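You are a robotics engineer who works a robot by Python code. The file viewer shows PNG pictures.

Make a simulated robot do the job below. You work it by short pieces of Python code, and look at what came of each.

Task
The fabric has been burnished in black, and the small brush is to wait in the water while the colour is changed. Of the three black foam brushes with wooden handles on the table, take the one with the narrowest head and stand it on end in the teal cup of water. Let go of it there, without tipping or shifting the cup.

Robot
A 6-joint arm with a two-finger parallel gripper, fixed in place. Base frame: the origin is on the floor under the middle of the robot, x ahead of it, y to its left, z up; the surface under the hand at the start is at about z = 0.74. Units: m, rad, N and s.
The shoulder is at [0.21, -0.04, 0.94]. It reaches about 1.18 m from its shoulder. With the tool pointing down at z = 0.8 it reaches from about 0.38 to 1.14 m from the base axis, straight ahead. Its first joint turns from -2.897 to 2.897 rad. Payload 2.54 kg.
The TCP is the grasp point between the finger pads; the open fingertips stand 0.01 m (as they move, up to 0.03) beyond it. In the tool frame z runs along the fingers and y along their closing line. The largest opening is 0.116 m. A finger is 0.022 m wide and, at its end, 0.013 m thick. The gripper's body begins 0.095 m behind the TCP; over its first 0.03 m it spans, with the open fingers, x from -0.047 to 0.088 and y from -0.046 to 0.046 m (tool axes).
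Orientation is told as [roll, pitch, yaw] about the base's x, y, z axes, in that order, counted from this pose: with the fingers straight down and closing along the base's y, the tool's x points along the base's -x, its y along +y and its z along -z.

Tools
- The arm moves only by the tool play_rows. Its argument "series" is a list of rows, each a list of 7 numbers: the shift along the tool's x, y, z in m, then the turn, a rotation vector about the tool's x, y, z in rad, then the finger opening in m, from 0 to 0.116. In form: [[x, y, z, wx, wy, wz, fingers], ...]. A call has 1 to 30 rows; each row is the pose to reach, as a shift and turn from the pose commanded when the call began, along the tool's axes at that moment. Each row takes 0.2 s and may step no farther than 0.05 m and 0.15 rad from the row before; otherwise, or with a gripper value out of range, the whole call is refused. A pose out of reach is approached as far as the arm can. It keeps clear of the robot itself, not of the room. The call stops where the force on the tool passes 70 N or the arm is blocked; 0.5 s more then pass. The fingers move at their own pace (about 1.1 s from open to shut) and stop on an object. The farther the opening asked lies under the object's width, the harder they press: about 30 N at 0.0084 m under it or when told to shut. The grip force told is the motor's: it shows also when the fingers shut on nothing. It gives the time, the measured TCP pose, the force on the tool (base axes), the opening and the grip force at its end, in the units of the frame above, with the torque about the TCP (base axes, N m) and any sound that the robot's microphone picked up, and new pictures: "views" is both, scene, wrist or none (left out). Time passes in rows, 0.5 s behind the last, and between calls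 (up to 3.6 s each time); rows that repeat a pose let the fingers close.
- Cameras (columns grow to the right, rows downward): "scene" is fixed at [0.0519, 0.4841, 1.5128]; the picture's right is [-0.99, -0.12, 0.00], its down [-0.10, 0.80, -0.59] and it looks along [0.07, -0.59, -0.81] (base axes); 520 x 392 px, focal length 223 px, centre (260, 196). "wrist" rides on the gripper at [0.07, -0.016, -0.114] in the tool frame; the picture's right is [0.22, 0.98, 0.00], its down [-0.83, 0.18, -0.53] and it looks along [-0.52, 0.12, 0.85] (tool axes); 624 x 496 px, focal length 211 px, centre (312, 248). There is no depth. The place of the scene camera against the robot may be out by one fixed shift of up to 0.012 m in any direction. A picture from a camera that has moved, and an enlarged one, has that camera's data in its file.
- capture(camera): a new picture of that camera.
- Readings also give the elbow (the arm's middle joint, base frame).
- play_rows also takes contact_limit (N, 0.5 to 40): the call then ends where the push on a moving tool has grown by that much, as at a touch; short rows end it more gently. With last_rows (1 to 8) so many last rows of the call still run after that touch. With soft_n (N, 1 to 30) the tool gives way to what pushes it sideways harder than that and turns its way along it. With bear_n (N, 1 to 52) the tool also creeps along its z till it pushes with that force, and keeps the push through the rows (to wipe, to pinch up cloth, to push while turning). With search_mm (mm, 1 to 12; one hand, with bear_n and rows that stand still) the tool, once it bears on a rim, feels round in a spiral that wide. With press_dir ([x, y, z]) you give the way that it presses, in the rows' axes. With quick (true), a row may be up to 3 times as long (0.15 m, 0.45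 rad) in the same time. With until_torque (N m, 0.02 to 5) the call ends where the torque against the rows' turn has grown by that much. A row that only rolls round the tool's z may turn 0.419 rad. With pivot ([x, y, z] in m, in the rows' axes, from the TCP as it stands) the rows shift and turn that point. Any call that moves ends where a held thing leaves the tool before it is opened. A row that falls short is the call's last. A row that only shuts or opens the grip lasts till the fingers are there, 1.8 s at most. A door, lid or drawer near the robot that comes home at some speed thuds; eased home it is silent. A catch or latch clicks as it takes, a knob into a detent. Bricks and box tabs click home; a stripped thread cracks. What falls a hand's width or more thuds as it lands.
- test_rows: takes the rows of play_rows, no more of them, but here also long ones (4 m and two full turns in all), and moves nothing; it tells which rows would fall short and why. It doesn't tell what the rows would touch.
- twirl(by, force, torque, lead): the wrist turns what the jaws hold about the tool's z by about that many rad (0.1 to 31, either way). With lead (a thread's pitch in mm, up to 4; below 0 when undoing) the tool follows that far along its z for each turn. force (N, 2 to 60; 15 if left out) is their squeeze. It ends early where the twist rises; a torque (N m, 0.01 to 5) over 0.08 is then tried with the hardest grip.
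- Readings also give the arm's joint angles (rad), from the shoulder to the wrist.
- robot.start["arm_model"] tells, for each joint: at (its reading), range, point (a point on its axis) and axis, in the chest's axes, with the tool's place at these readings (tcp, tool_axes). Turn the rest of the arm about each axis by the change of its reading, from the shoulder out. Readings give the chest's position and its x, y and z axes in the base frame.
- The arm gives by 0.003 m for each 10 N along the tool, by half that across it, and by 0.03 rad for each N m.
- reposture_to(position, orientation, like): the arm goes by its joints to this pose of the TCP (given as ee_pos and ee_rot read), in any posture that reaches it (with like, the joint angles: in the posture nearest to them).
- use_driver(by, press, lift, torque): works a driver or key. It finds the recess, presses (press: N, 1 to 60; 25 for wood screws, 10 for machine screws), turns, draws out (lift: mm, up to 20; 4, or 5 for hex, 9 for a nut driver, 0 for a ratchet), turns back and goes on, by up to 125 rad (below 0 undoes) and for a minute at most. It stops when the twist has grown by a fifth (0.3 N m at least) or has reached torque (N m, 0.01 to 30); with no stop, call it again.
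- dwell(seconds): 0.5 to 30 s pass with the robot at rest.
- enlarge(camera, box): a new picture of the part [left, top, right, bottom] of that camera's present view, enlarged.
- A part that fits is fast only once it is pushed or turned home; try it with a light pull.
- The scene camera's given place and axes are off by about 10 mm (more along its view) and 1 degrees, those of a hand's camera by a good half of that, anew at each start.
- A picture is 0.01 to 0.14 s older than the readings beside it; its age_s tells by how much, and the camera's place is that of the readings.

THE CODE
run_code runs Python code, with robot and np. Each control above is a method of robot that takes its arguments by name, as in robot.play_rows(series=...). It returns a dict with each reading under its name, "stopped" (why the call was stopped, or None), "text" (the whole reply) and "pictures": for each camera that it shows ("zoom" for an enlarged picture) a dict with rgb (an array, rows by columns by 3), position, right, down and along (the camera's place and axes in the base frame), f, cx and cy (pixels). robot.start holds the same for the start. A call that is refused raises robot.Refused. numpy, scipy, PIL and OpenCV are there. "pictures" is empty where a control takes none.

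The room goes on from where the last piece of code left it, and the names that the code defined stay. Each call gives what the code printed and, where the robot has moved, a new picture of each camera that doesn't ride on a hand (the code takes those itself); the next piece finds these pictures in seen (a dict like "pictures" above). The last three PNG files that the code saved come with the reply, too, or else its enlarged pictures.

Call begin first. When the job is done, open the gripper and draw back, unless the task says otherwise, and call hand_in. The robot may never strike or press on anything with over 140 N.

Request:
begin()

```text
The code runs in /workdir/runs/start0.
time: 0.0
ee_pos: [0.4587, 0.1065, 1.1321]
ee_rot: [-0.002, -0.001, -0.002]
ft_force: [0.2, 0.8, -0.8]
wrist_torque: [-0.02, 0.01, 0.02]
opening: 0.1162
gripper_force: 0.1
joint angles: [-0.531, -0.476, 0.0, 1.463, 0.0, 1.569, 0.532]
elbow: [0.0341, -0.1451, 1.3362]
chest position: [0.2109, -0.0006, 0.9386]
chest axes: [[1.0, -0.0004, -0.0005], [0.0004, 1.0, 0.0002], [0.0005, -0.0002, 1.0]]
at 0 s; pictures: scene
```

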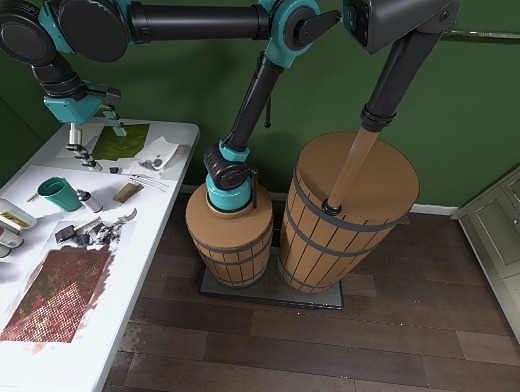

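```python
from PIL import Image
import os
print(robot.start.keys())
print(robot.start['arm_model'])
r=robot.capture(camera='wrist')
print(r['text'])
p=r['pictures']['wrist']
print({k:v for k,v in p.items() if k!='rgb'})
Image.fromarray(p['rgb']).resize((1248,992),Image.LANCZOS).save('w0.png')
z=robot.enlarge(camera='scene',box=[0,130,180,270])
print({k:v for k,v in z['pictures']['zoom'].items() if k!='rgb'})
print(z['pictures']['zoom']['rgb'].shape)
Image.fromarray(z['pictures']['zoom']['rgb']).save('z0.png')
```

```text
dict_keys(['stopped', 'text', 'time', 'ee_pos', 'ee_rot', 'ft_force', 'wrist_torque', 'opening', 'gripper_force', 'joint angles', 'elbow', 'chest position', 'chest axes', 'pictures', 'arm_model'])
{'at': [-0.53145, -0.47717, 0.0, 1.46241, -0.00035, 1.56992, 0.53198], 'range': [[-2.86234, 2.86234], [-0.90757, 1.46608], [0.0, 0.0], [0.48869, 2.9147], [-2.86234, 2.86234], [-2.00713, 2.00713], [-3.00197, 3.00197]], 'point': [[-0.0004, -0.0399, -0.1592], [-0.0004, -0.0399, 0.0008], [-0.0534, -0.0709, 0.1194], [-0.1769, -0.1434, 0.3962], [0.1614, 0.0555, 0.439], [0.2476, 0.1062, 0.439], [0.2477, 0.1062, 0.374]], 'axis': [[0.0005, -0.0002, -1.0], [0.0, 0.0, 0.0], [0.0, 0.0, 0.0], [0.0, 0.0, 0.0], [0.8621, 0.5067, 0.0003], [-0.5067, 0.8621, -0.0007], [0.0014, 0.0, -1.0]], 'slides': [False, False, False, False, False, False, False], 'tcp': [0.248, 0.1062, 0.194], 'tool_axes': [[-1.0, 0.0005, -0.0014], [0.0005, 1.0, 0.0], [0.0014, 0.0, -1.0]]}
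taken
{'position': array([0.3906, 0.09  , 1.2465]), 'right': array([-2.124e-01,  9.772e-01,  7.000e-04]), 'down': array([0.8262, 0.1792, 0.5341]), 'along': array([ 0.5218,  0.114 , -0.8454]), 'f': 211.2, 'cx': 312.0, 'cy': 248.0, 'age_s': 0.082}
{'position': array([0.0519, 0.4841, 1.5128]), 'right': array([-0.993 , -0.1181,  0.    ]), 'down': array([-0.0952,  0.8007, -0.5915]), 'along': array([ 0.0699, -0.5874, -0.8063]), 'f': 624.3, 'cx': 728.0, 'cy': 184.8, 'age_s': 0.09}
(392, 520, 3)
at 0 s; pictures: w0.png, z0.png
```

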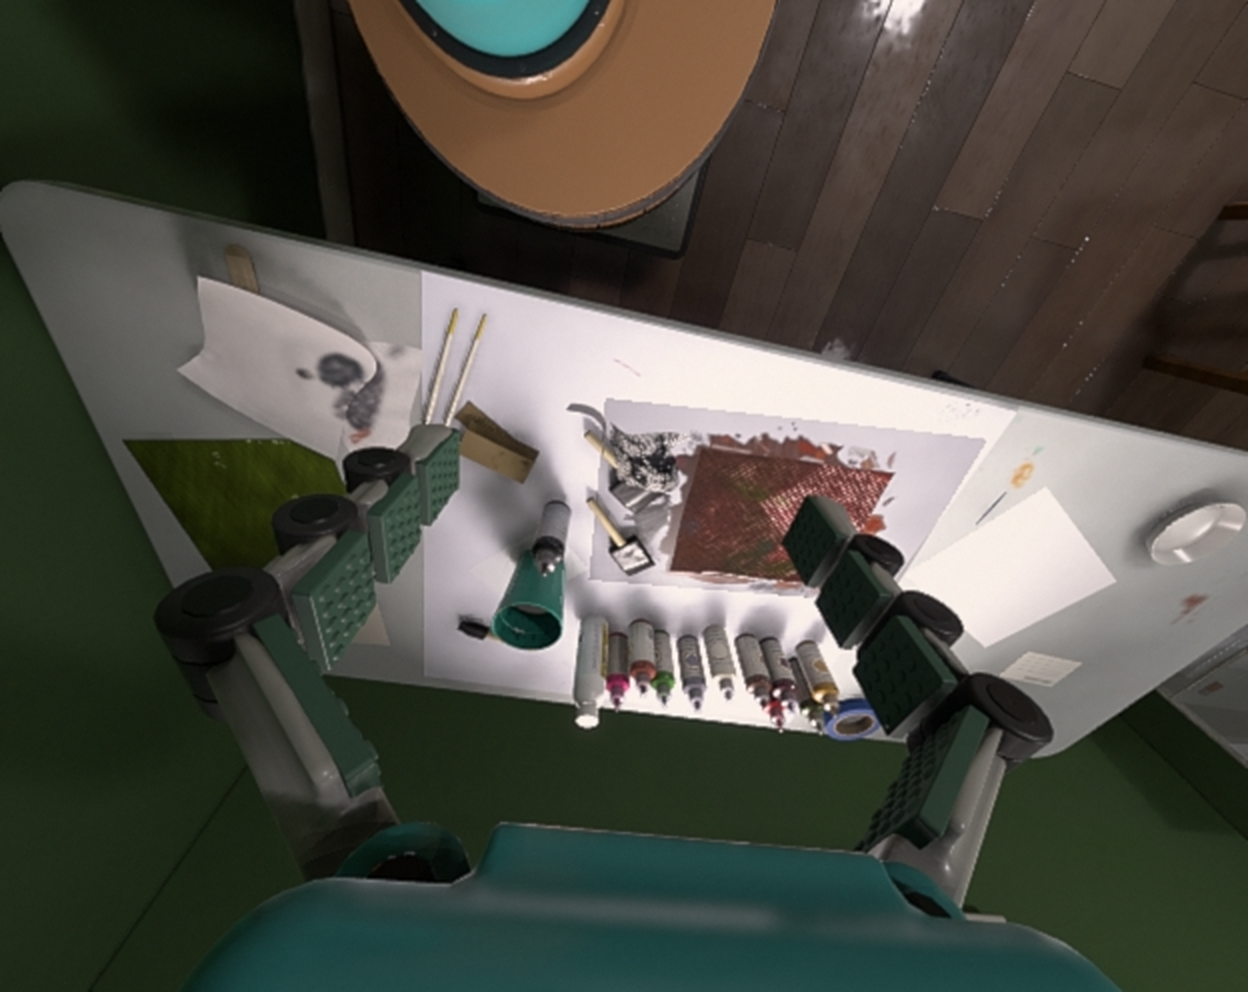

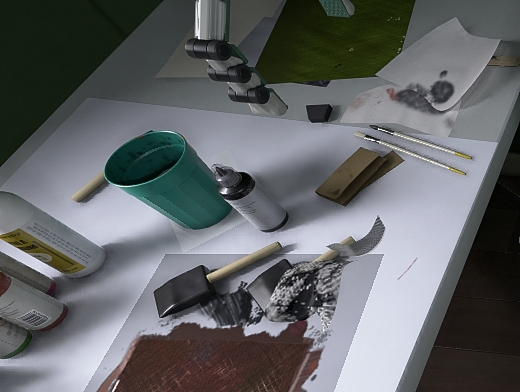

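```python
from scipy.spatial.transform import Rotation as Rot
def savep(p,name,s=2):
    im=Image.fromarray(p['rgb']); im=im.resize((im.width*s,im.height*s),Image.LANCZOS); im.save(name)
def zoom(cam,box,name,s=2):
    z=robot.enlarge(camera=cam,box=box)['pictures']['zoom']; savep(z,name,s); return z
def ray(p,u,v):
    d=p['along']+p['right']*(u-p['cx'])/p['f']+p['down']*(v-p['cy'])/p['f']
    return np.array(p['position']),d/np.linalg.norm(d)
def onz(p,u,v,z=0.74):
    o,d=ray(p,u,v); return o+d*(z-o[2])/d[2]
def proj(p,X):
    d=np.array(X)-p['position']; zz=d@p['along']
    return np.array([p['cx']+p['f']*(d@p['right'])/zz,p['cy']+p['f']*(d@p['down'])/zz])
def tri(rays):
    A=np.zeros((3,3));b=np.zeros(3)
    for o,d in rays:
        M=np.eye(3)-np.outer(d,d);A+=M;b+=M@o
    X=np.linalg.solve(A,b)
    return X,[np.linalg.norm(np.cross(X-o,d)) for o,d in rays]
w0=p
za=zoom('wrist',[215,190,365,340],'za.png')
zb=zoom('scene',[15,165,135,255],'zb.png')
for u,v in [(474/2,627/2),(630/2,555/2),(590/2,500/2),(588/2,433/2),(555/2,510/2)]:
    print(onz(w0,u,v))
```

```text
[ 1.02629413 -0.04216635  0.74      ]
[0.80733543 0.19048082 0.74      ]
[0.72010307 0.11232351 0.74      ]
[0.61872903 0.09218377 0.74      ]
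[0.7478489  0.06571647 0.74      ]
at 0 s; pictures: za.png, zb.png
```

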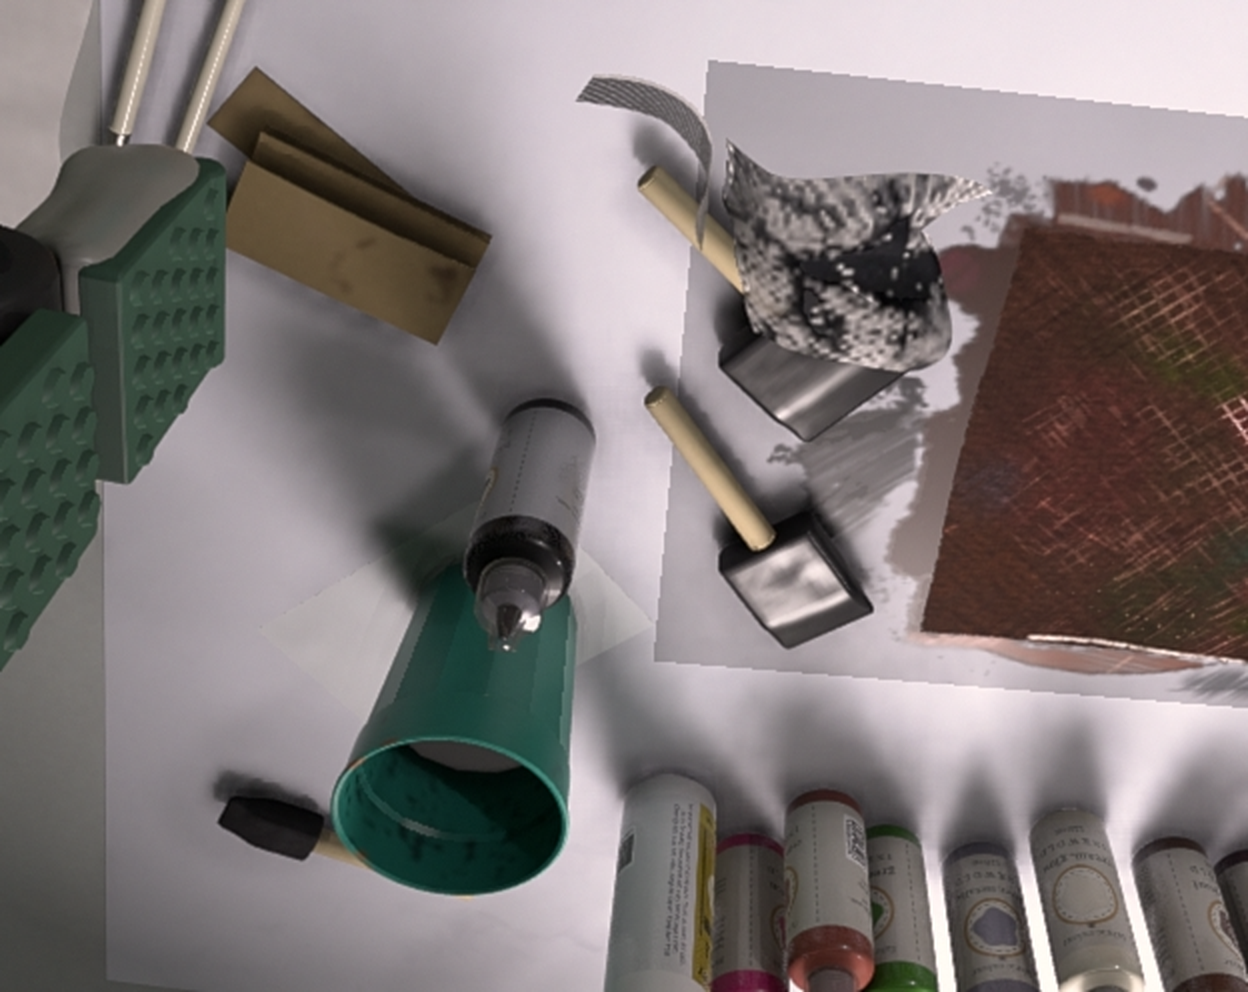

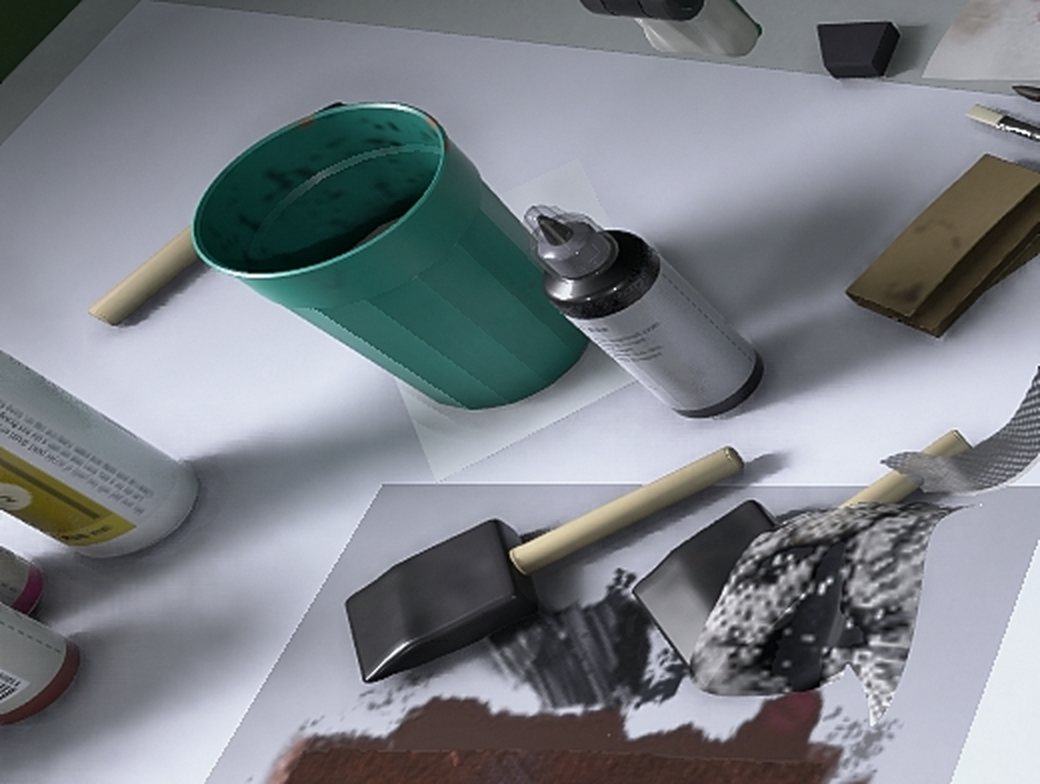

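```python
R0=np.diag([-1.,1,-1])
def Rof(rpy): return Rot.from_euler('xyz',rpy).as_matrix()@R0
def rpyof(R): return Rot.from_matrix(R@R0.T).as_euler('xyz')
def rz(p,u,v,s=2): return ray(p,(u+.5)/s-.5,(v+.5)/s-.5)
print('rim c',tri([rz(za,450,816),rz(zb,320,190)]))
print('bottle tip',tri([rz(za,503,645),rz(zb,538,212)]))
print('brush2 end',tri([rz(za,657,398),rz(zb,735,460)]))
print('brush2 corner',tri([rz(za,787,645),rz(zb,346,604)]))
print('brush2 corner',tri([rz(za,872,610),rz(zb,366,682)]))
print('paper corner',tri([rz(za,655,660),rz(zb,383,485)]))
print('tissue corner',tri([rz(za,658,622),rz(zb,438,482)]))
print('tissue corner',tri([rz(za,260,630),rz(zb,581,158)]))
for n,pp,u,v in [('hend',zb,103,315),('headtip',za,225,812),('headbase',za,315,840),('rimL',za,332,812),('rimR',za,570,822)]:
    for zz in (0.75,0.87):
        print(n,zz,onz(pp,u/2,v/2,zz))
```

```text
rim c (array([0.87800635, 0.05895331, 0.85647185]), [np.float64(0.008937779446541578), np.float64(0.008937779446541564)])
bottle tip (array([0.75431559, 0.07191591, 0.8790024 ]), [np.float64(0.0077660933447202315), np.float64(0.007766093344720064)])
brush2 end (array([0.71558717, 0.11426774, 0.76111578]), [np.float64(0.007939089913397172), np.float64(0.007939089913397195)])
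brush2 corner (array([0.84975894, 0.19893121, 0.75138489]), [np.float64(0.009043451418965717), np.float64(0.00904345141896589)])
brush2 corner (array([0.81582828, 0.23222291, 0.7544867 ]), [np.float64(0.008160830852000459), np.float64(0.008160830852000305)])
paper corner (array([0.87996396, 0.13916294, 0.74397657]), [np.float64(0.00910639005943576), np.float64(0.0091063900594356)])
tissue corner (array([0.85175368, 0.13629749, 0.74801598]), [np.float64(0.009293704899199508), np.float64(0.009293704899199534)])
tissue corner (array([ 0.89987038, -0.05001436,  0.74629595]), [np.float64(0.009980639995147799), np.float64(0.009980639995148014)])
hend 0.75 [1.0808247  0.06959833 0.75      ]
hend 0.87 [0.91895925 0.13480573 0.87      ]
headtip 0.75 [ 1.01528191 -0.06425665  0.75      ]
headtip 0.87 [ 0.86430139 -0.02697408  0.87      ]
headbase 0.75 [ 1.02741539 -0.01749703  0.75      ]
headbase 0.87 [0.8735023  0.00848413 0.87      ]
rimL 0.75 [ 1.00348473 -0.00976688  0.75      ]
rimL 0.87 [0.85535549 0.01434596 0.87      ]
rimR 0.75 [0.98487776 0.11252598 0.75      ]
rimR 0.87 [0.84124567 0.10708164 0.87      ]
at 0 s; pictures: none, as the robot has not moved
```

```python
class S: pass
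st=S(); st.p=np.array(robot.start['ee_pos'],float); st.R=Rof(robot.start['ee_rot']); st.g=0.116; st.last=robot.start
def brief(r):
    print('t',r['time'],'pos',r['ee_pos'],'rot',r['ee_rot'],'F',r['ft_force'],'T',r['wrist_torque'],'open',r['opening'],'gf',r['gripper_force'],'stopped',r['stopped'])
    print('   q',r['joint angles'],'elbow',r['elbow'])
def mkrows(p,R,g,step=0.025,astep=0.08,p0=None,Rs=None,hold=0,smooth=True):
    p0=st.p if p0 is None else p0; Rs=st.R if Rs is None else Rs
    d=Rs.T@(np.array(p)-p0); w=Rot.from_matrix(Rs.T@R).as_rotvec()
    n=max(1,int(np.ceil(max(np.linalg.norm(d)/step,np.linalg.norm(w)/astep))))
    if smooth and n>=3:
        n2=n+2
        wts=np.ones(n2); wts[0]=wts[-1]=0.35; wts[1]=wts[-2]=0.7
        s=np.cumsum(wts)/wts.sum()
    else: s=np.arange(1,n+1)/n
    rows=[[*map(float,d*k),*map(float,w*k),float(g)] for k in s]
    rows+= [rows[-1]]*hold
    return rows
def go(p=None,R=None,g=None,step=0.025,astep=0.08,views='none',hold=0,quiet=False,**kw):
    p=st.p if p is None else np.array(p,float); R=st.R if R is None else R; g=st.g if g is None else g
    rows=mkrows(p,R,g,step,astep,hold=hold)
    if len(rows)>30:
        w=Rot.from_matrix(st.R.T@R).as_rotvec()
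        r=go((st.p+p)/2,st.R@Rot.from_rotvec(w/2).as_matrix(),g,step,astep,'none',0,True,**kw)
        if r['stopped']: brief(r); return r
        return go(p,R,g,step,astep,views,hold,quiet,**kw)
    args=dict(series=rows,**kw)
    if views!='none': args['views']=views
    r=robot.play_rows(**args)
    st.last=r; st.g=g
    if r['stopped']:
        st.p=np.array(r['ee_pos'],float); st.R=Rof(r['ee_rot']); print(r['text'])
    else:
        st.p=p; st.R=R
        e=np.linalg.norm(np.array(r['ee_pos'])-p)
        if e>0.003: print('POS ERR',e, r['text'])
    if not quiet: brief(r)
    return r
def test(p,R,g=None):
    d=st.R.T@(np.array(p)-st.p); w=Rot.from_matrix(st.R.T@R).as_rotvec()
    return robot.test_rows(series=[[*map(float,d),*map(float,w),float(st.g if g is None else g)]])['text']
def cap(cam='wrist',name=None,s=2):
    p=robot.capture(camera=cam)['pictures'][cam]
    if name: savep(p,name,s)
    return p
print(test([0.85,0.03,1.08],Rof([0,0,0])))
r=go([0.85,0.03,1.08],Rof([0,0,0]),step=0.03)
w1=cap('wrist','w1.png')
```

```text
every row is in reach
t 4.3 pos [0.8497, 0.0307, 1.0812] rot [-0.002, -0.001, 0.0] F [-0.1, 0.7, 0.7] T [-0.02, -0.02, 0.01] open 0.1162 gf 0.0 stopped None
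   q [-0.112, 0.342, 0.0, 1.651, 0.0, 1.571, 0.112] elbow [0.3599, -0.0215, 1.3576]
at 4 s; pictures: scene, w1.png
```

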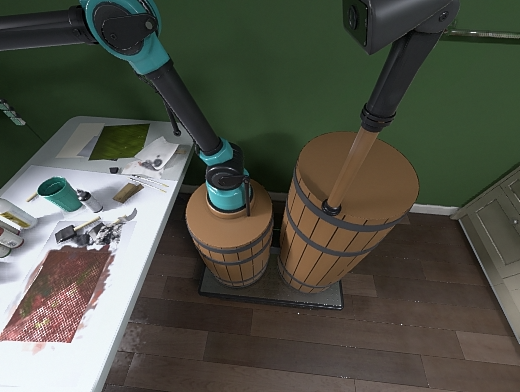

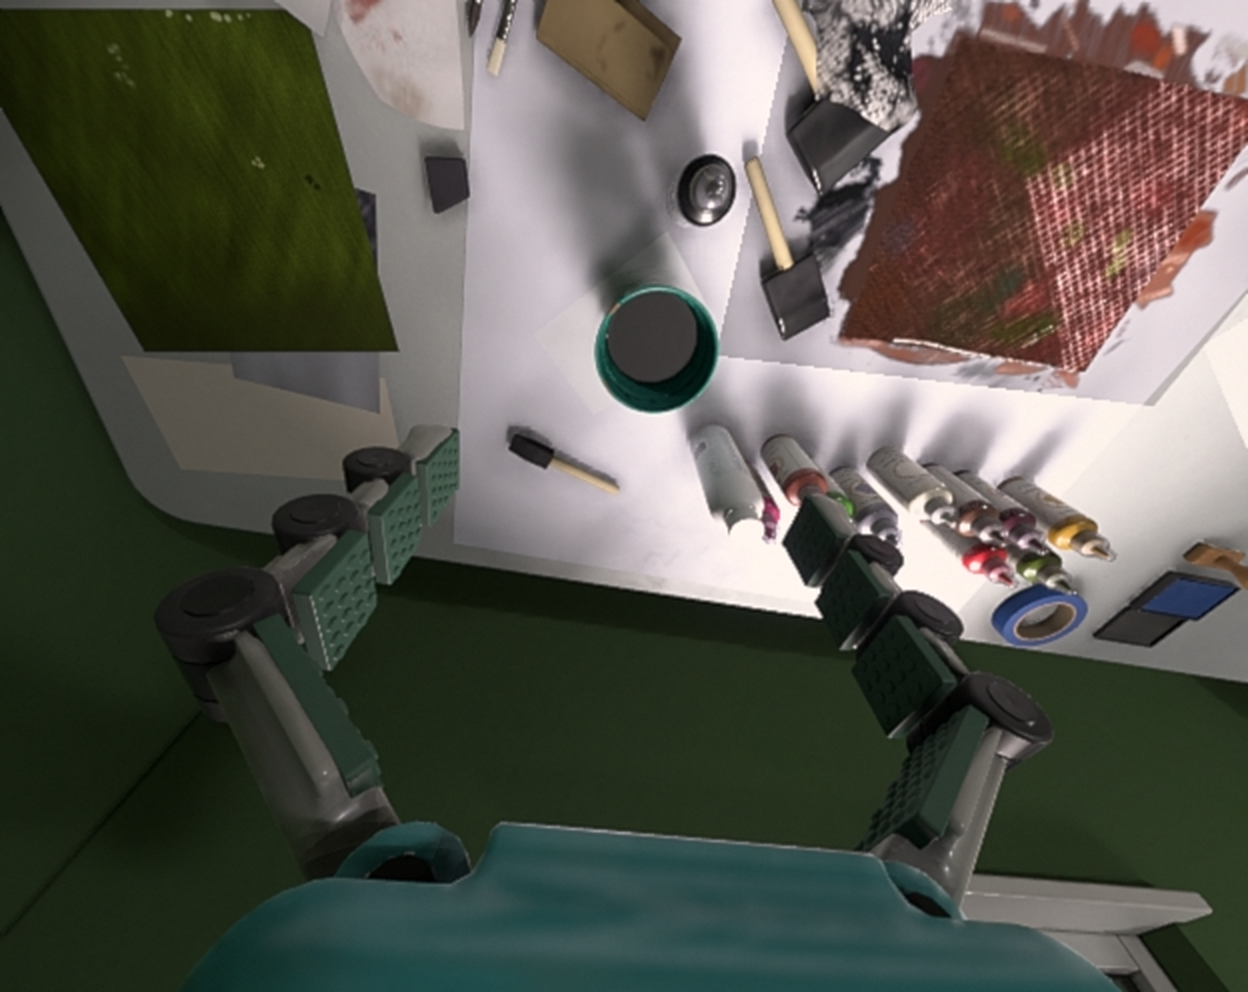

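```python
z1=zoom('wrist',[240,130,390,270],'z1.png')
z1b=zoom('wrist',[320,20,470,190],'z1b.png')
r=go([1.0,0.0,1.03],Rof([0,0,0]),step=0.03)
w2=cap('wrist','w2.png')
```

```text
t 6.4 pos [1.0003, -0.0004, 1.03] rot [-0.002, 0.001, 0.0] F [-0.2, 0.8, 0.3] T [0.01, 0.01, 0.0] open 0.1162 gf 0.1 stopped None
   q [-0.051, 0.728, 0.0, 1.559, 0.0, 1.573, 0.051] elbow [0.5086, -0.027, 1.2709]
at 6 s; pictures: scene, z1.png, z1b.png, w2.png
```

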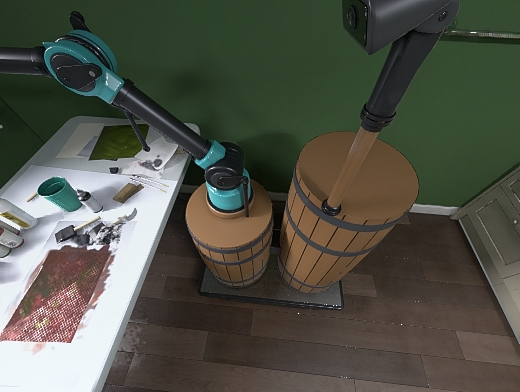

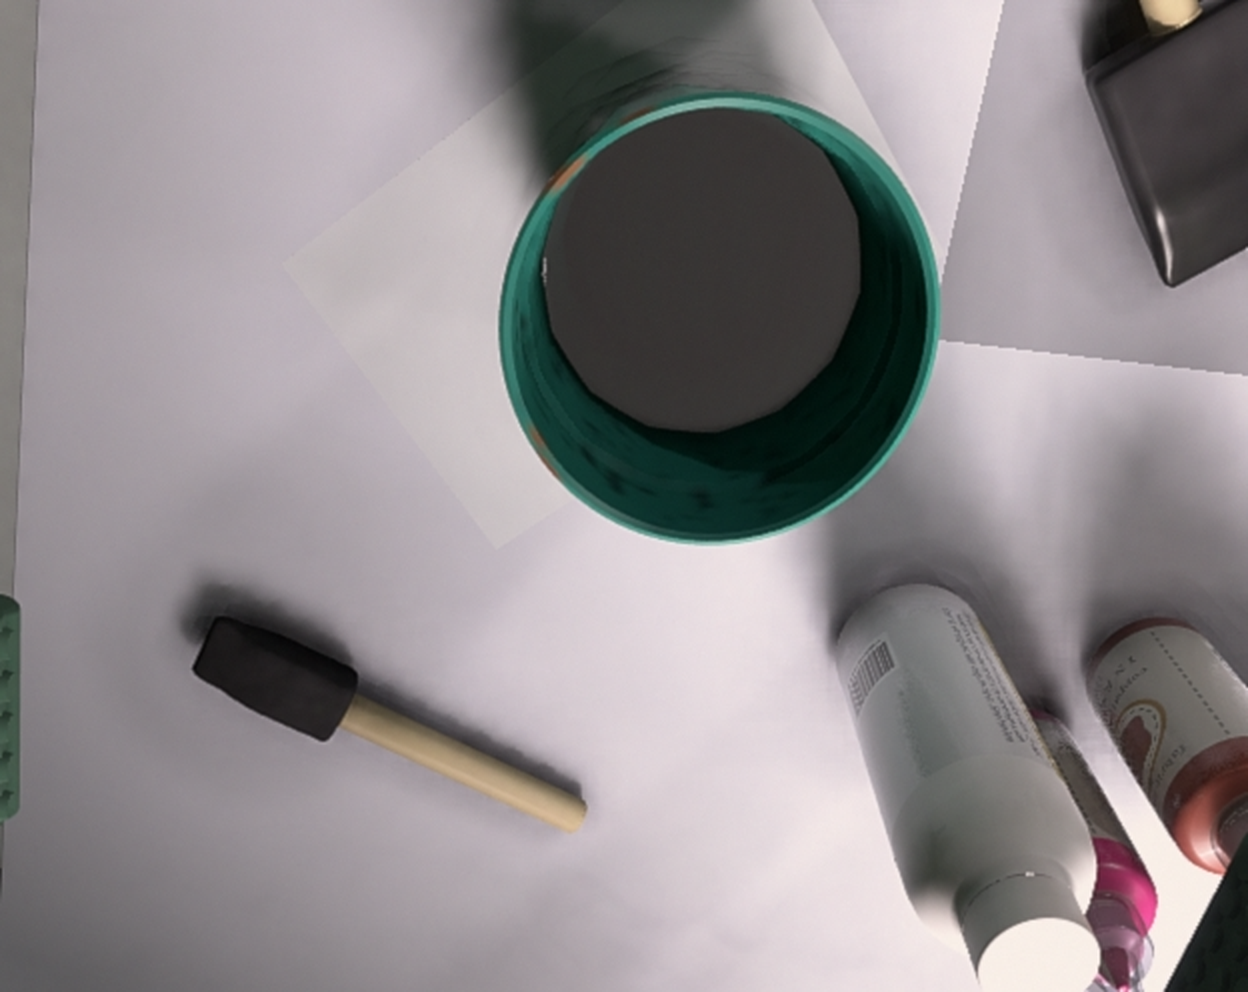

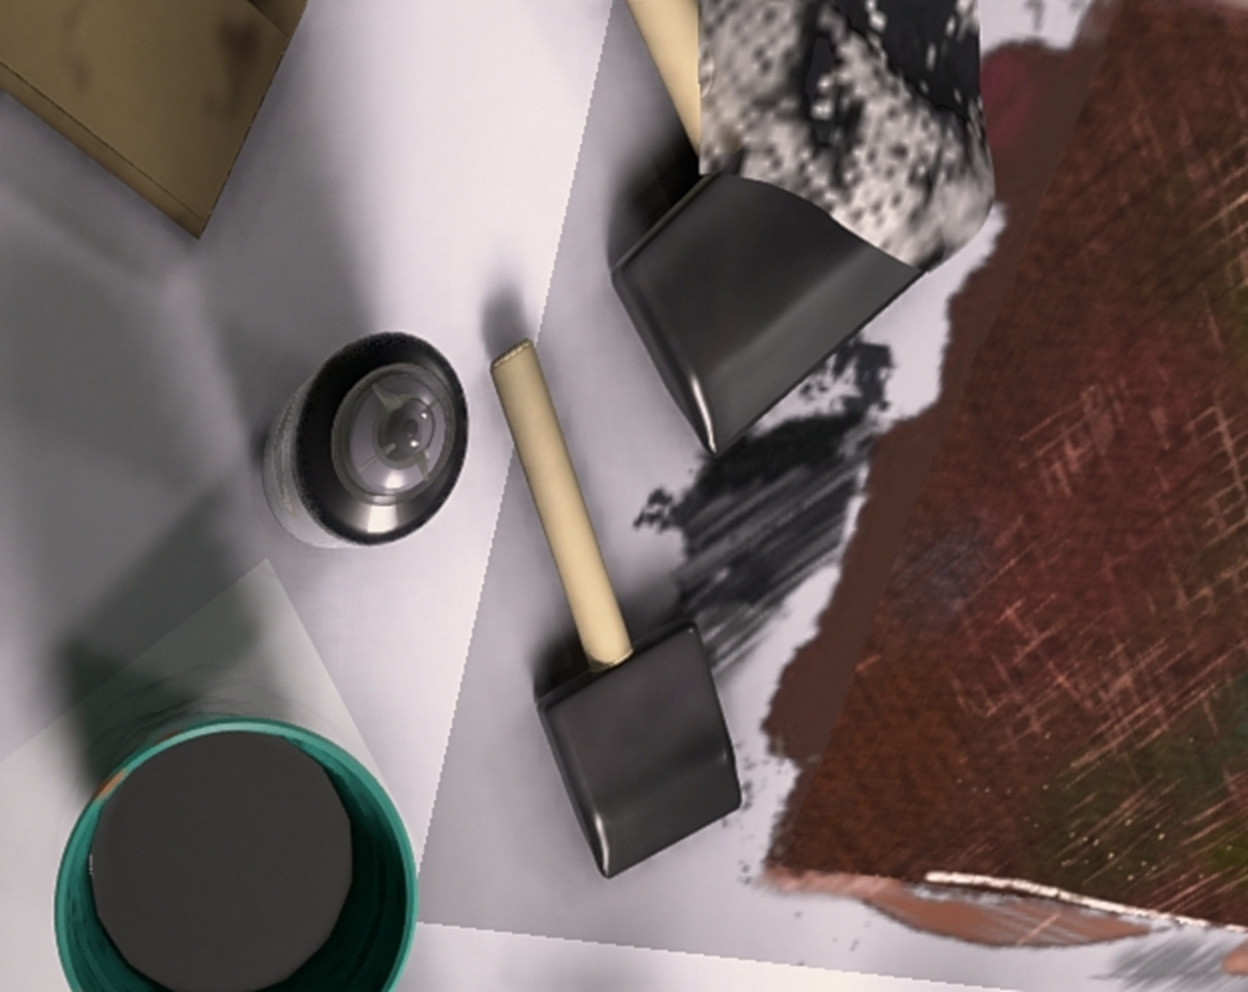

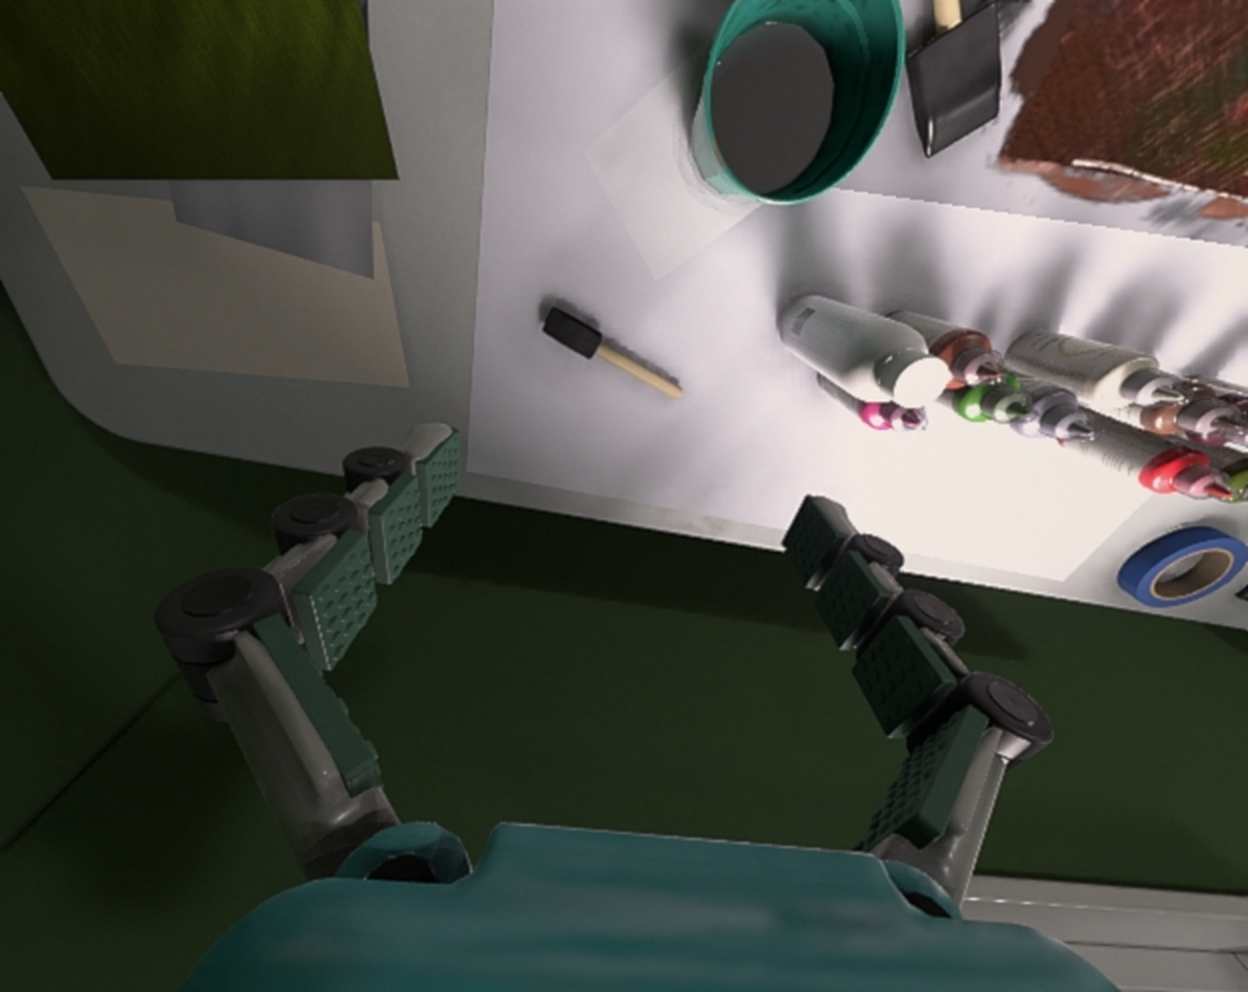

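```python
z2=zoom('wrist',[260,130,360,215],'z2.png')
z2b=zoom('wrist',[380,130,520,230],'z2b.png')
print('tissue1',tri([rz(za,260,630),rz(z1,283,264),rz(w2,585,150)]))
print('tissue2',tri([rz(z1,497,550),rz(w2,659,280)]))
print('hend',tri([rz(z1,580,816),rz(w2,680,394)]))
print('hbase',tri([rz(z1,347,712),rz(w2,599,349)]))
print('tipA',tri([rz(z1,217,618),rz(w2,553,307),rz(za,232,797)]))
print('tipB',tri([rz(z1,193,668),rz(w2,543,329),rz(za,219,824)]))
print('bigcap',tri([rz(z1,1039,968),rz(w2,921,381),rz(w0,587,719)]))
print('paper corner',tri([rz(w1,454,543),rz(w2,467,471),rz(za,107,978)]))
import cv2
def rimfit(obs,x0):
    from scipy.optimize import least_squares
    def res(x):
        out=[]
        for p,pts in obs:
            for u,v in pts:
                o,d=rz(p,u,v); X=o+d*(x[2]-o[2])/d[2]
                out.append(np.hypot(*(X[:2]-x[:2]))-x[3])
        return out
    s=least_squares(res,x0); return s.x,np.round(s.fun,4)
print(rimfit([(z1,[(720,92),(499,330),(710,546),(941,305),(560,168),(880,160),(870,480),(560,485)]),(za,[(450,737),(331,808),(465,896),(570,822)]),(w2,[(780,205),(905,40),(703,90)])],[0.86,0.06,0.87,0.045]))
```

```text
tissue1 (array([ 0.88753522, -0.05256468,  0.74498869]), [np.float64(0.001657812133099431), np.float64(0.0004805341985627575), np.float64(0.0012152557840082129)])
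tissue2 (array([0.95848753, 0.02166569, 0.74776154]), [np.float64(0.00028981800700874385), np.float64(0.00028981800700879996)])
hend (array([1.04998988, 0.06727865, 0.74593485]), [np.float64(0.0005954077535854844), np.float64(0.0005954077535854361)])
hbase (array([ 1.0238042 , -0.01727311,  0.75104518]), [np.float64(0.0004340070739769492), np.float64(0.00043400707397696624)])
tipA (array([ 0.99740103, -0.06113617,  0.75417101]), [np.float64(0.00010486808336207512), np.float64(0.0012250134851194232), np.float64(0.0013047469381270397)])
tipB (array([ 1.01603546, -0.06689398,  0.75671858]), [np.float64(0.0005367509414161499), np.float64(0.0014202895745523273), np.float64(0.0015742593727942867)])
bigcap (array([0.96517303, 0.16129271, 0.91468584]), [np.float64(0.0014590263076149459), np.float64(0.0013334451831255225), np.float64(0.00042234417348865276)])
paper corner (array([ 1.18059737, -0.13252576,  0.74433487]), [np.float64(0.0009577069032650247), np.float64(0.0012553515170058056), np.float64(0.0006351210333825023)])
(array([0.85450775, 0.0586076 , 0.86555824, 0.04739799]), array([ 0.0006, -0.0003, -0.0007,  0.0002,  0.0004, -0.0001, -0.0002,
       -0.0002, -0.001 , -0.0014,  0.0007,  0.0017, -0.0006, -0.0011,
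        0.0021]))
at 6 s; pictures: z2.png, z2b.png
```

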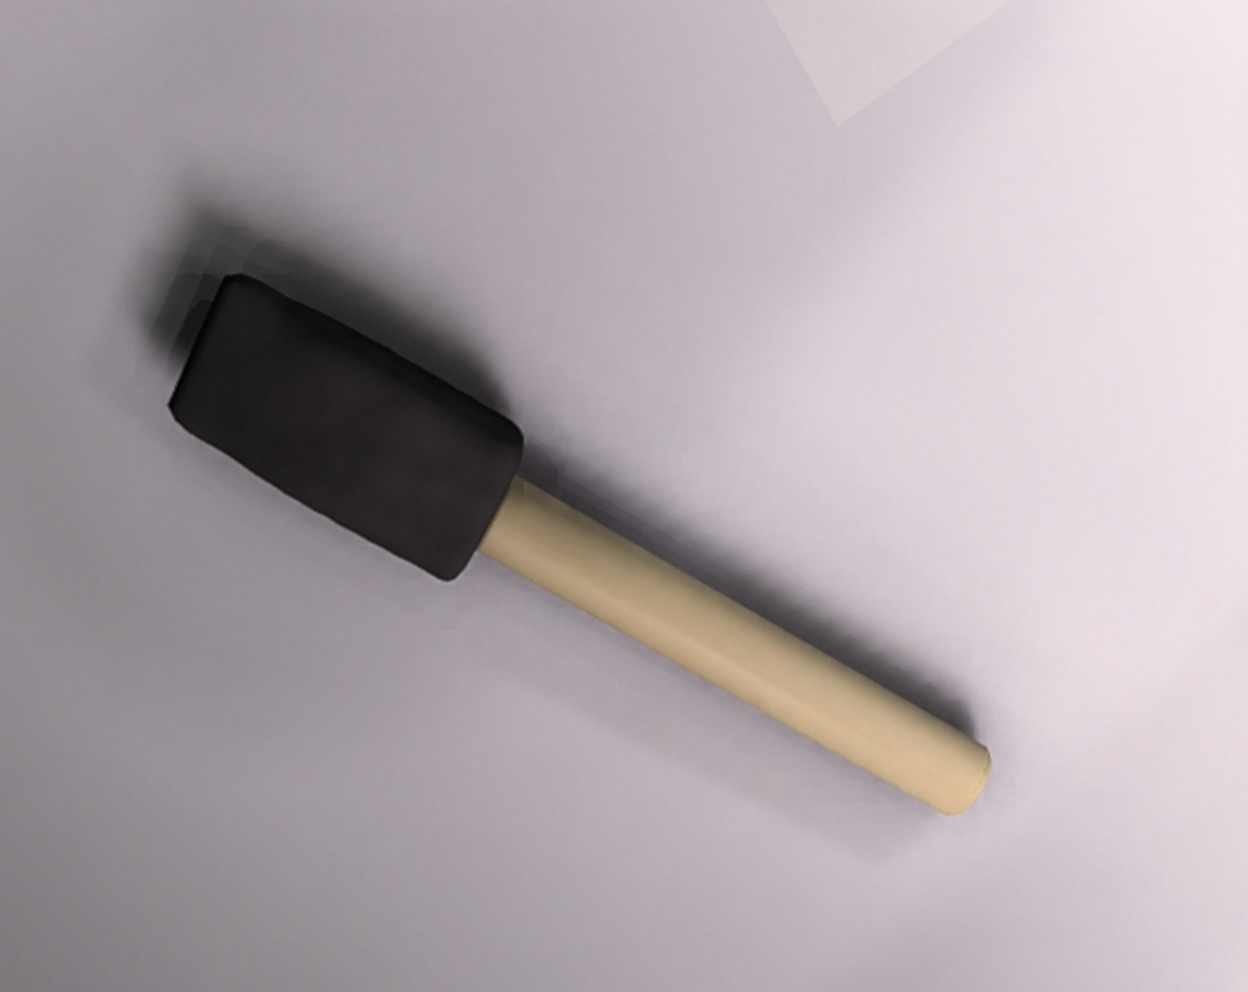

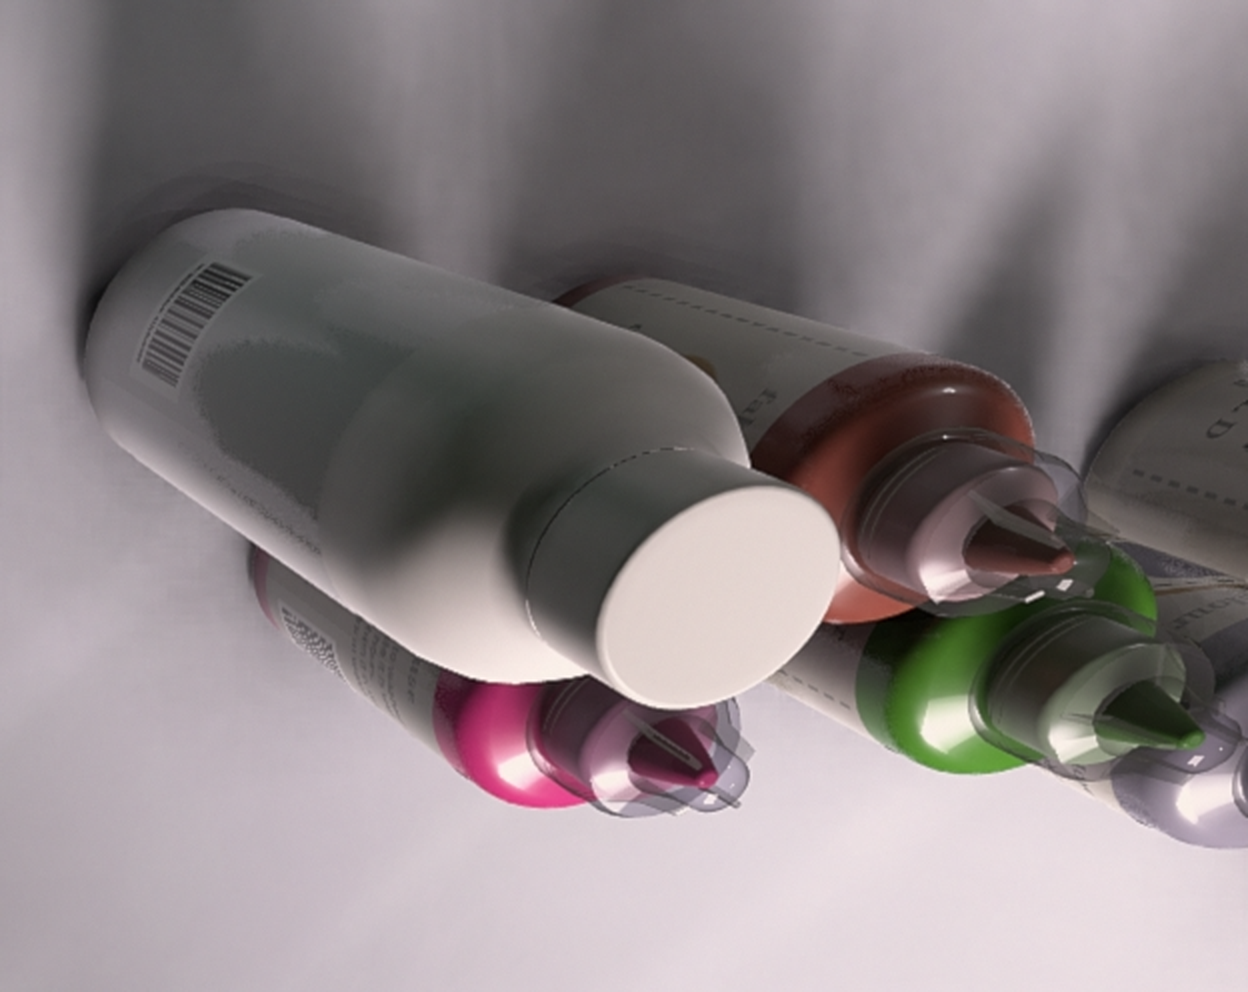

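```python
print('pink tip',tri([rz(z1,1124,985),rz(z2b,708,778),rz(w0,617,707)]))
print('green tip',tri([rz(z2b,1195,740),rz(w0,666,702)]))
print('copper tip',tri([rz(z2b,1065,562),rz(w0,642,692)]))
print('hend',tri([rz(z1,580,816),rz(z2,975,783)]))
print('hbase',tri([rz(z1,347,712),rz(z2,499,512)]))
for n,(u,v) in dict(e1=(985,745),e2=(947,814),b1=(519,478),b2=(479,547),hA=(523,432),hB=(449,581),tA=(232,275),tB=(170,407)).items():
    o,d=rz(z2,u,v); print(n,o+d*(0.75-o[2])/d[2])
r=go(g=0.03,hold=6)
w3=cap('wrist','w3.png')
```

```text
pink tip (array([0.99747977, 0.2101009 , 0.87065063]), [np.float64(0.000638954133371142), np.float64(0.0005559230404442642), np.float64(0.0007727308095658114)])
green tip (array([0.97661239, 0.28305131, 0.86675304]), [np.float64(0.0002928379799388822), np.float64(0.00029283797993862217)])
copper tip (array([0.9560281 , 0.24061392, 0.86969062]), [np.float64(0.0010965671446098726), np.float64(0.001096567144609827)])
hend (array([1.05049726, 0.06770795, 0.74536554]), [np.float64(0.0002140932831629363), np.float64(0.00021409328316302964)])
hbase (array([ 1.02265362, -0.01725959,  0.75308248]), [np.float64(0.0005771912505456771), np.float64(0.0005771912505456953)])
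e1 [1.04256893 0.06634304 0.75      ]
e2 [1.05508956 0.06349362 0.75      ]
b1 [ 1.0176021  -0.01575459  0.75      ]
b2 [ 1.0291208  -0.01993697  0.75      ]
hA [ 1.01084033 -0.0164131   0.75      ]
hB [ 1.03526487 -0.02362586  0.75      ]
tA [ 0.99828587 -0.06258477  0.75      ]
tB [ 1.01869804 -0.06946067  0.75      ]
t 8.8 pos [0.9999, -0.0006, 1.03] rot [-0.001, -0.001, 0.0] F [0.1, 0.0, 0.4] T [0.0, -0.02, -0.01] open 0.0296 gf 0.1 stopped None
   q [-0.051, 0.724, 0.0, 1.56, 0.002, 1.571, 0.051] elbow [0.507, -0.0255, 1.2729]
at 9 s; pictures: scene, w3.png
```

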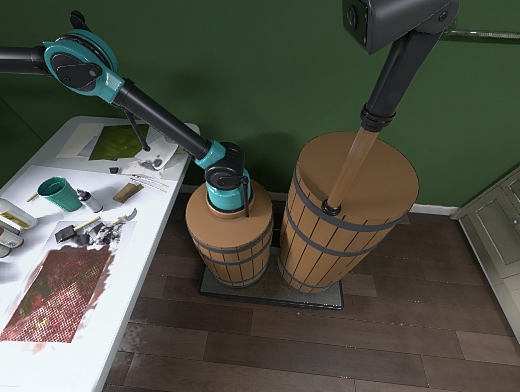

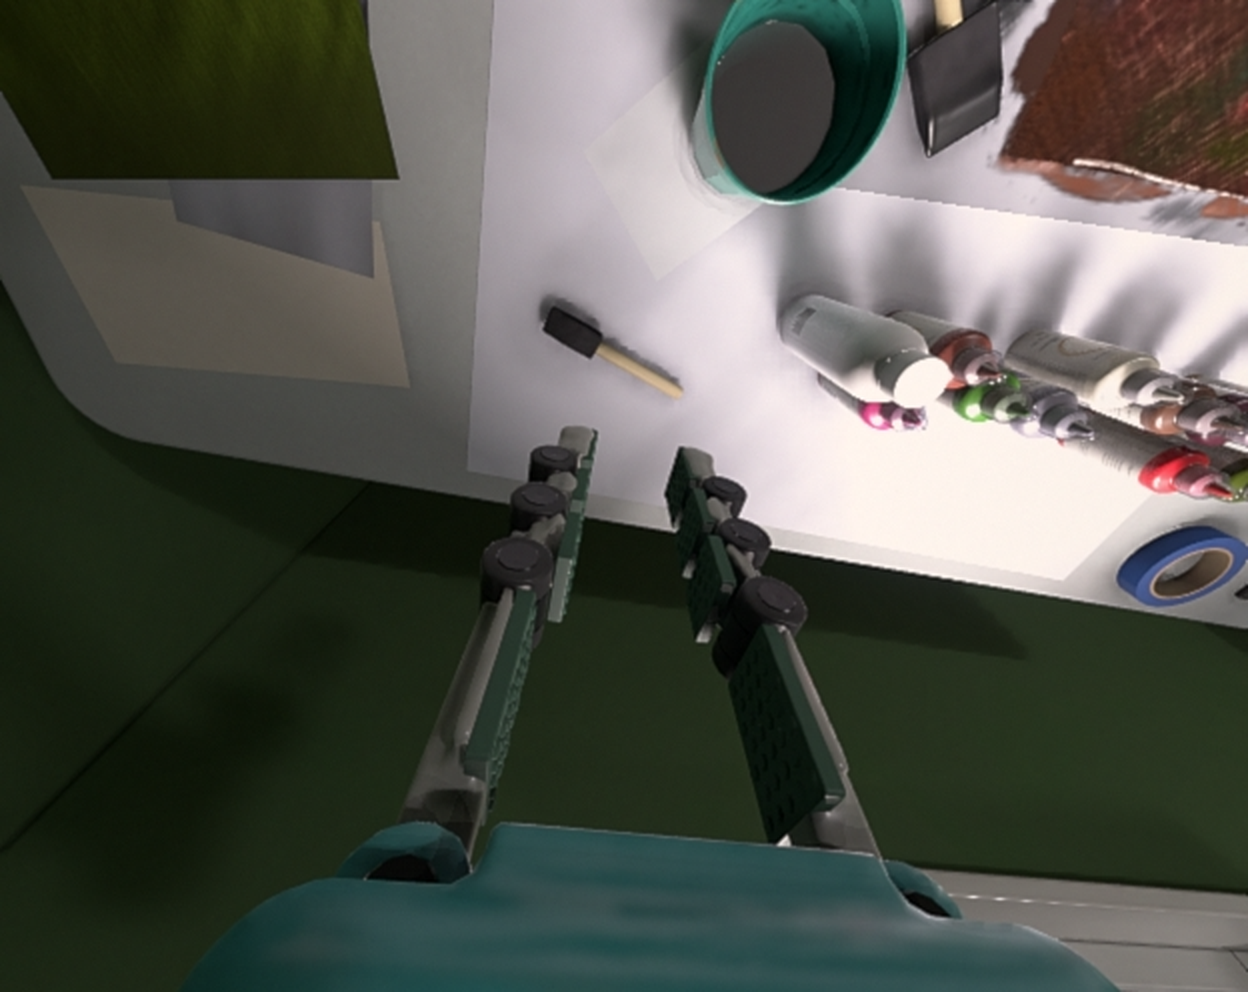

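```python
z3=zoom('wrist',[255,200,385,300],'z3.png')
def toolray(p,u,v,r=None):
    r=st.last if r is None else r
    R=Rof(r['ee_rot']); o,d=rz(p,u,v)
    return R.T@(o-np.array(r['ee_pos'])),R.T@d
def onax(od,ax,val):
    o,d=od; return o+d*(val-o[ax])/d[ax]
for n,(u,v) in dict(L=(597,430),R=(681,448),R2=(665,487)).items():
    od=toolray(w3,u,v); print(n,onax(od,0,0.011),onax(od,0,-0.011))
for n,(u,v) in dict(L=(458,430),R=(806,496),R2=(782,541),L2=(458,488)).items():
    od=toolray(w2,u,v); print('open',n,onax(od,0,0.011),onax(od,0,-0.011))
hend=np.array([1.0502,0.0675,0.7475]); hbase=np.array([1.0232,-0.0175,0.751])
h=(hbase-hend); h[2]=0; h/=np.linalg.norm(h); print(h)
Z=np.array([0,0,1.])
def Rtilt(hdir,a):
    z=-Z*np.cos(a)+hdir*np.sin(a); x=hdir*np.cos(a)+Z*np.sin(a); y=np.cross(z,x)
    return np.column_stack([x,y,z])
for a in (20,25,30,35):
    print(a,rpyof(Rtilt(h,np.radians(a))),test([1.046,0.055,0.76],Rtilt(h,np.radians(a))))
for az in (30,45,60,75):
    hd=np.array([np.cos(np.radians(az)),np.sin(np.radians(az)),0])
    print(az,test([0.855,0.058,0.875],Rtilt(hd,np.radians(60))@np.diag([-1,-1,1])))
```

```text
L [ 0.011      -0.01215996  0.01845525] [-0.011      -0.01065681  0.06915881]
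R [0.011      0.01740043 0.01746087] [-0.011       0.03013841  0.0677865 ]
R2 [ 0.011       0.00903859 -0.01171232] [-0.011       0.01859854  0.02752564]
open L [ 0.011      -0.05116067 -0.00117019] [-0.011      -0.06502631  0.0422666 ]
open R [ 0.011       0.05827448 -0.00038337] [-0.011       0.08592992  0.04335194]
open R2 [ 0.011       0.04036072 -0.02857969] [-0.011       0.06121946  0.00445759]
open L2 [ 0.011      -0.04163344 -0.03061086] [-0.011      -0.05188432  0.00165576]
[-0.30274081 -0.95307293  0.        ]
20 [0.         0.34906585 1.26322922] every row is in reach
25 [1.11022302e-16 4.36332313e-01 1.26322922e+00] every row is in reach
30 [1.11022302e-16 5.23598776e-01 1.26322922e+00] every row is in reach
35 [-2.22044605e-16  6.10865238e-01  1.26322922e+00] every row is in reach
30 every row is in reach
45 every row is in reach
60 every row is in reach
75 every row is in reach
at 9 s; pictures: scene, z3.png
```

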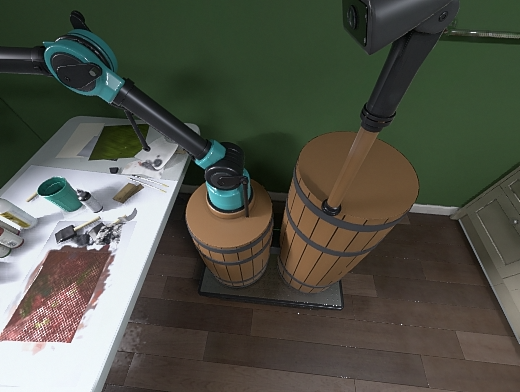

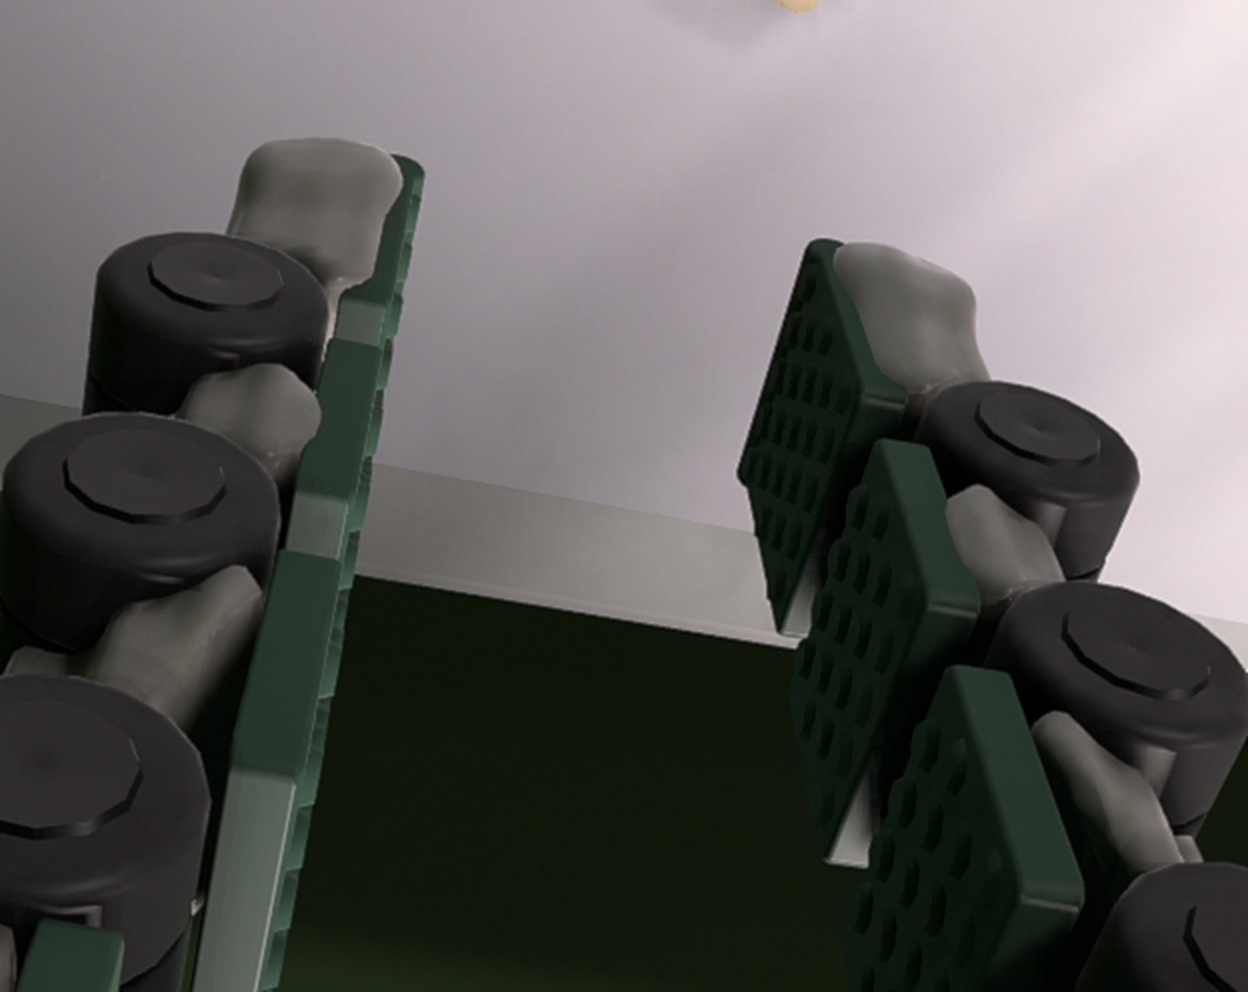

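```python
A=np.radians(25)
Rg=Rtilt(h,A)
Pg=hend+h*0.005-Rg@np.array([-0.011,0,0.0234])
print(Pg)
r=go([Pg[0],Pg[1]-0.02,1.0],Rg,astep=0.09)
w4=cap('wrist','w4.png')
```

```text
[1.04866204 0.06265828 0.7733564 ]
t 12.6 pos [1.0477, 0.0442, 1.0002] rot [0.001, 0.436, 1.265] F [0.1, 0.8, 0.4] T [0.02, 0.02, 0.02] open 0.0296 gf 0.1 stopped None
   q [-0.208, 1.14, 0.0, 1.318, -0.386, 1.778, -1.098] elbow [0.6051, 0.0406, 1.1268]
at 13 s; pictures: scene, w4.png
```

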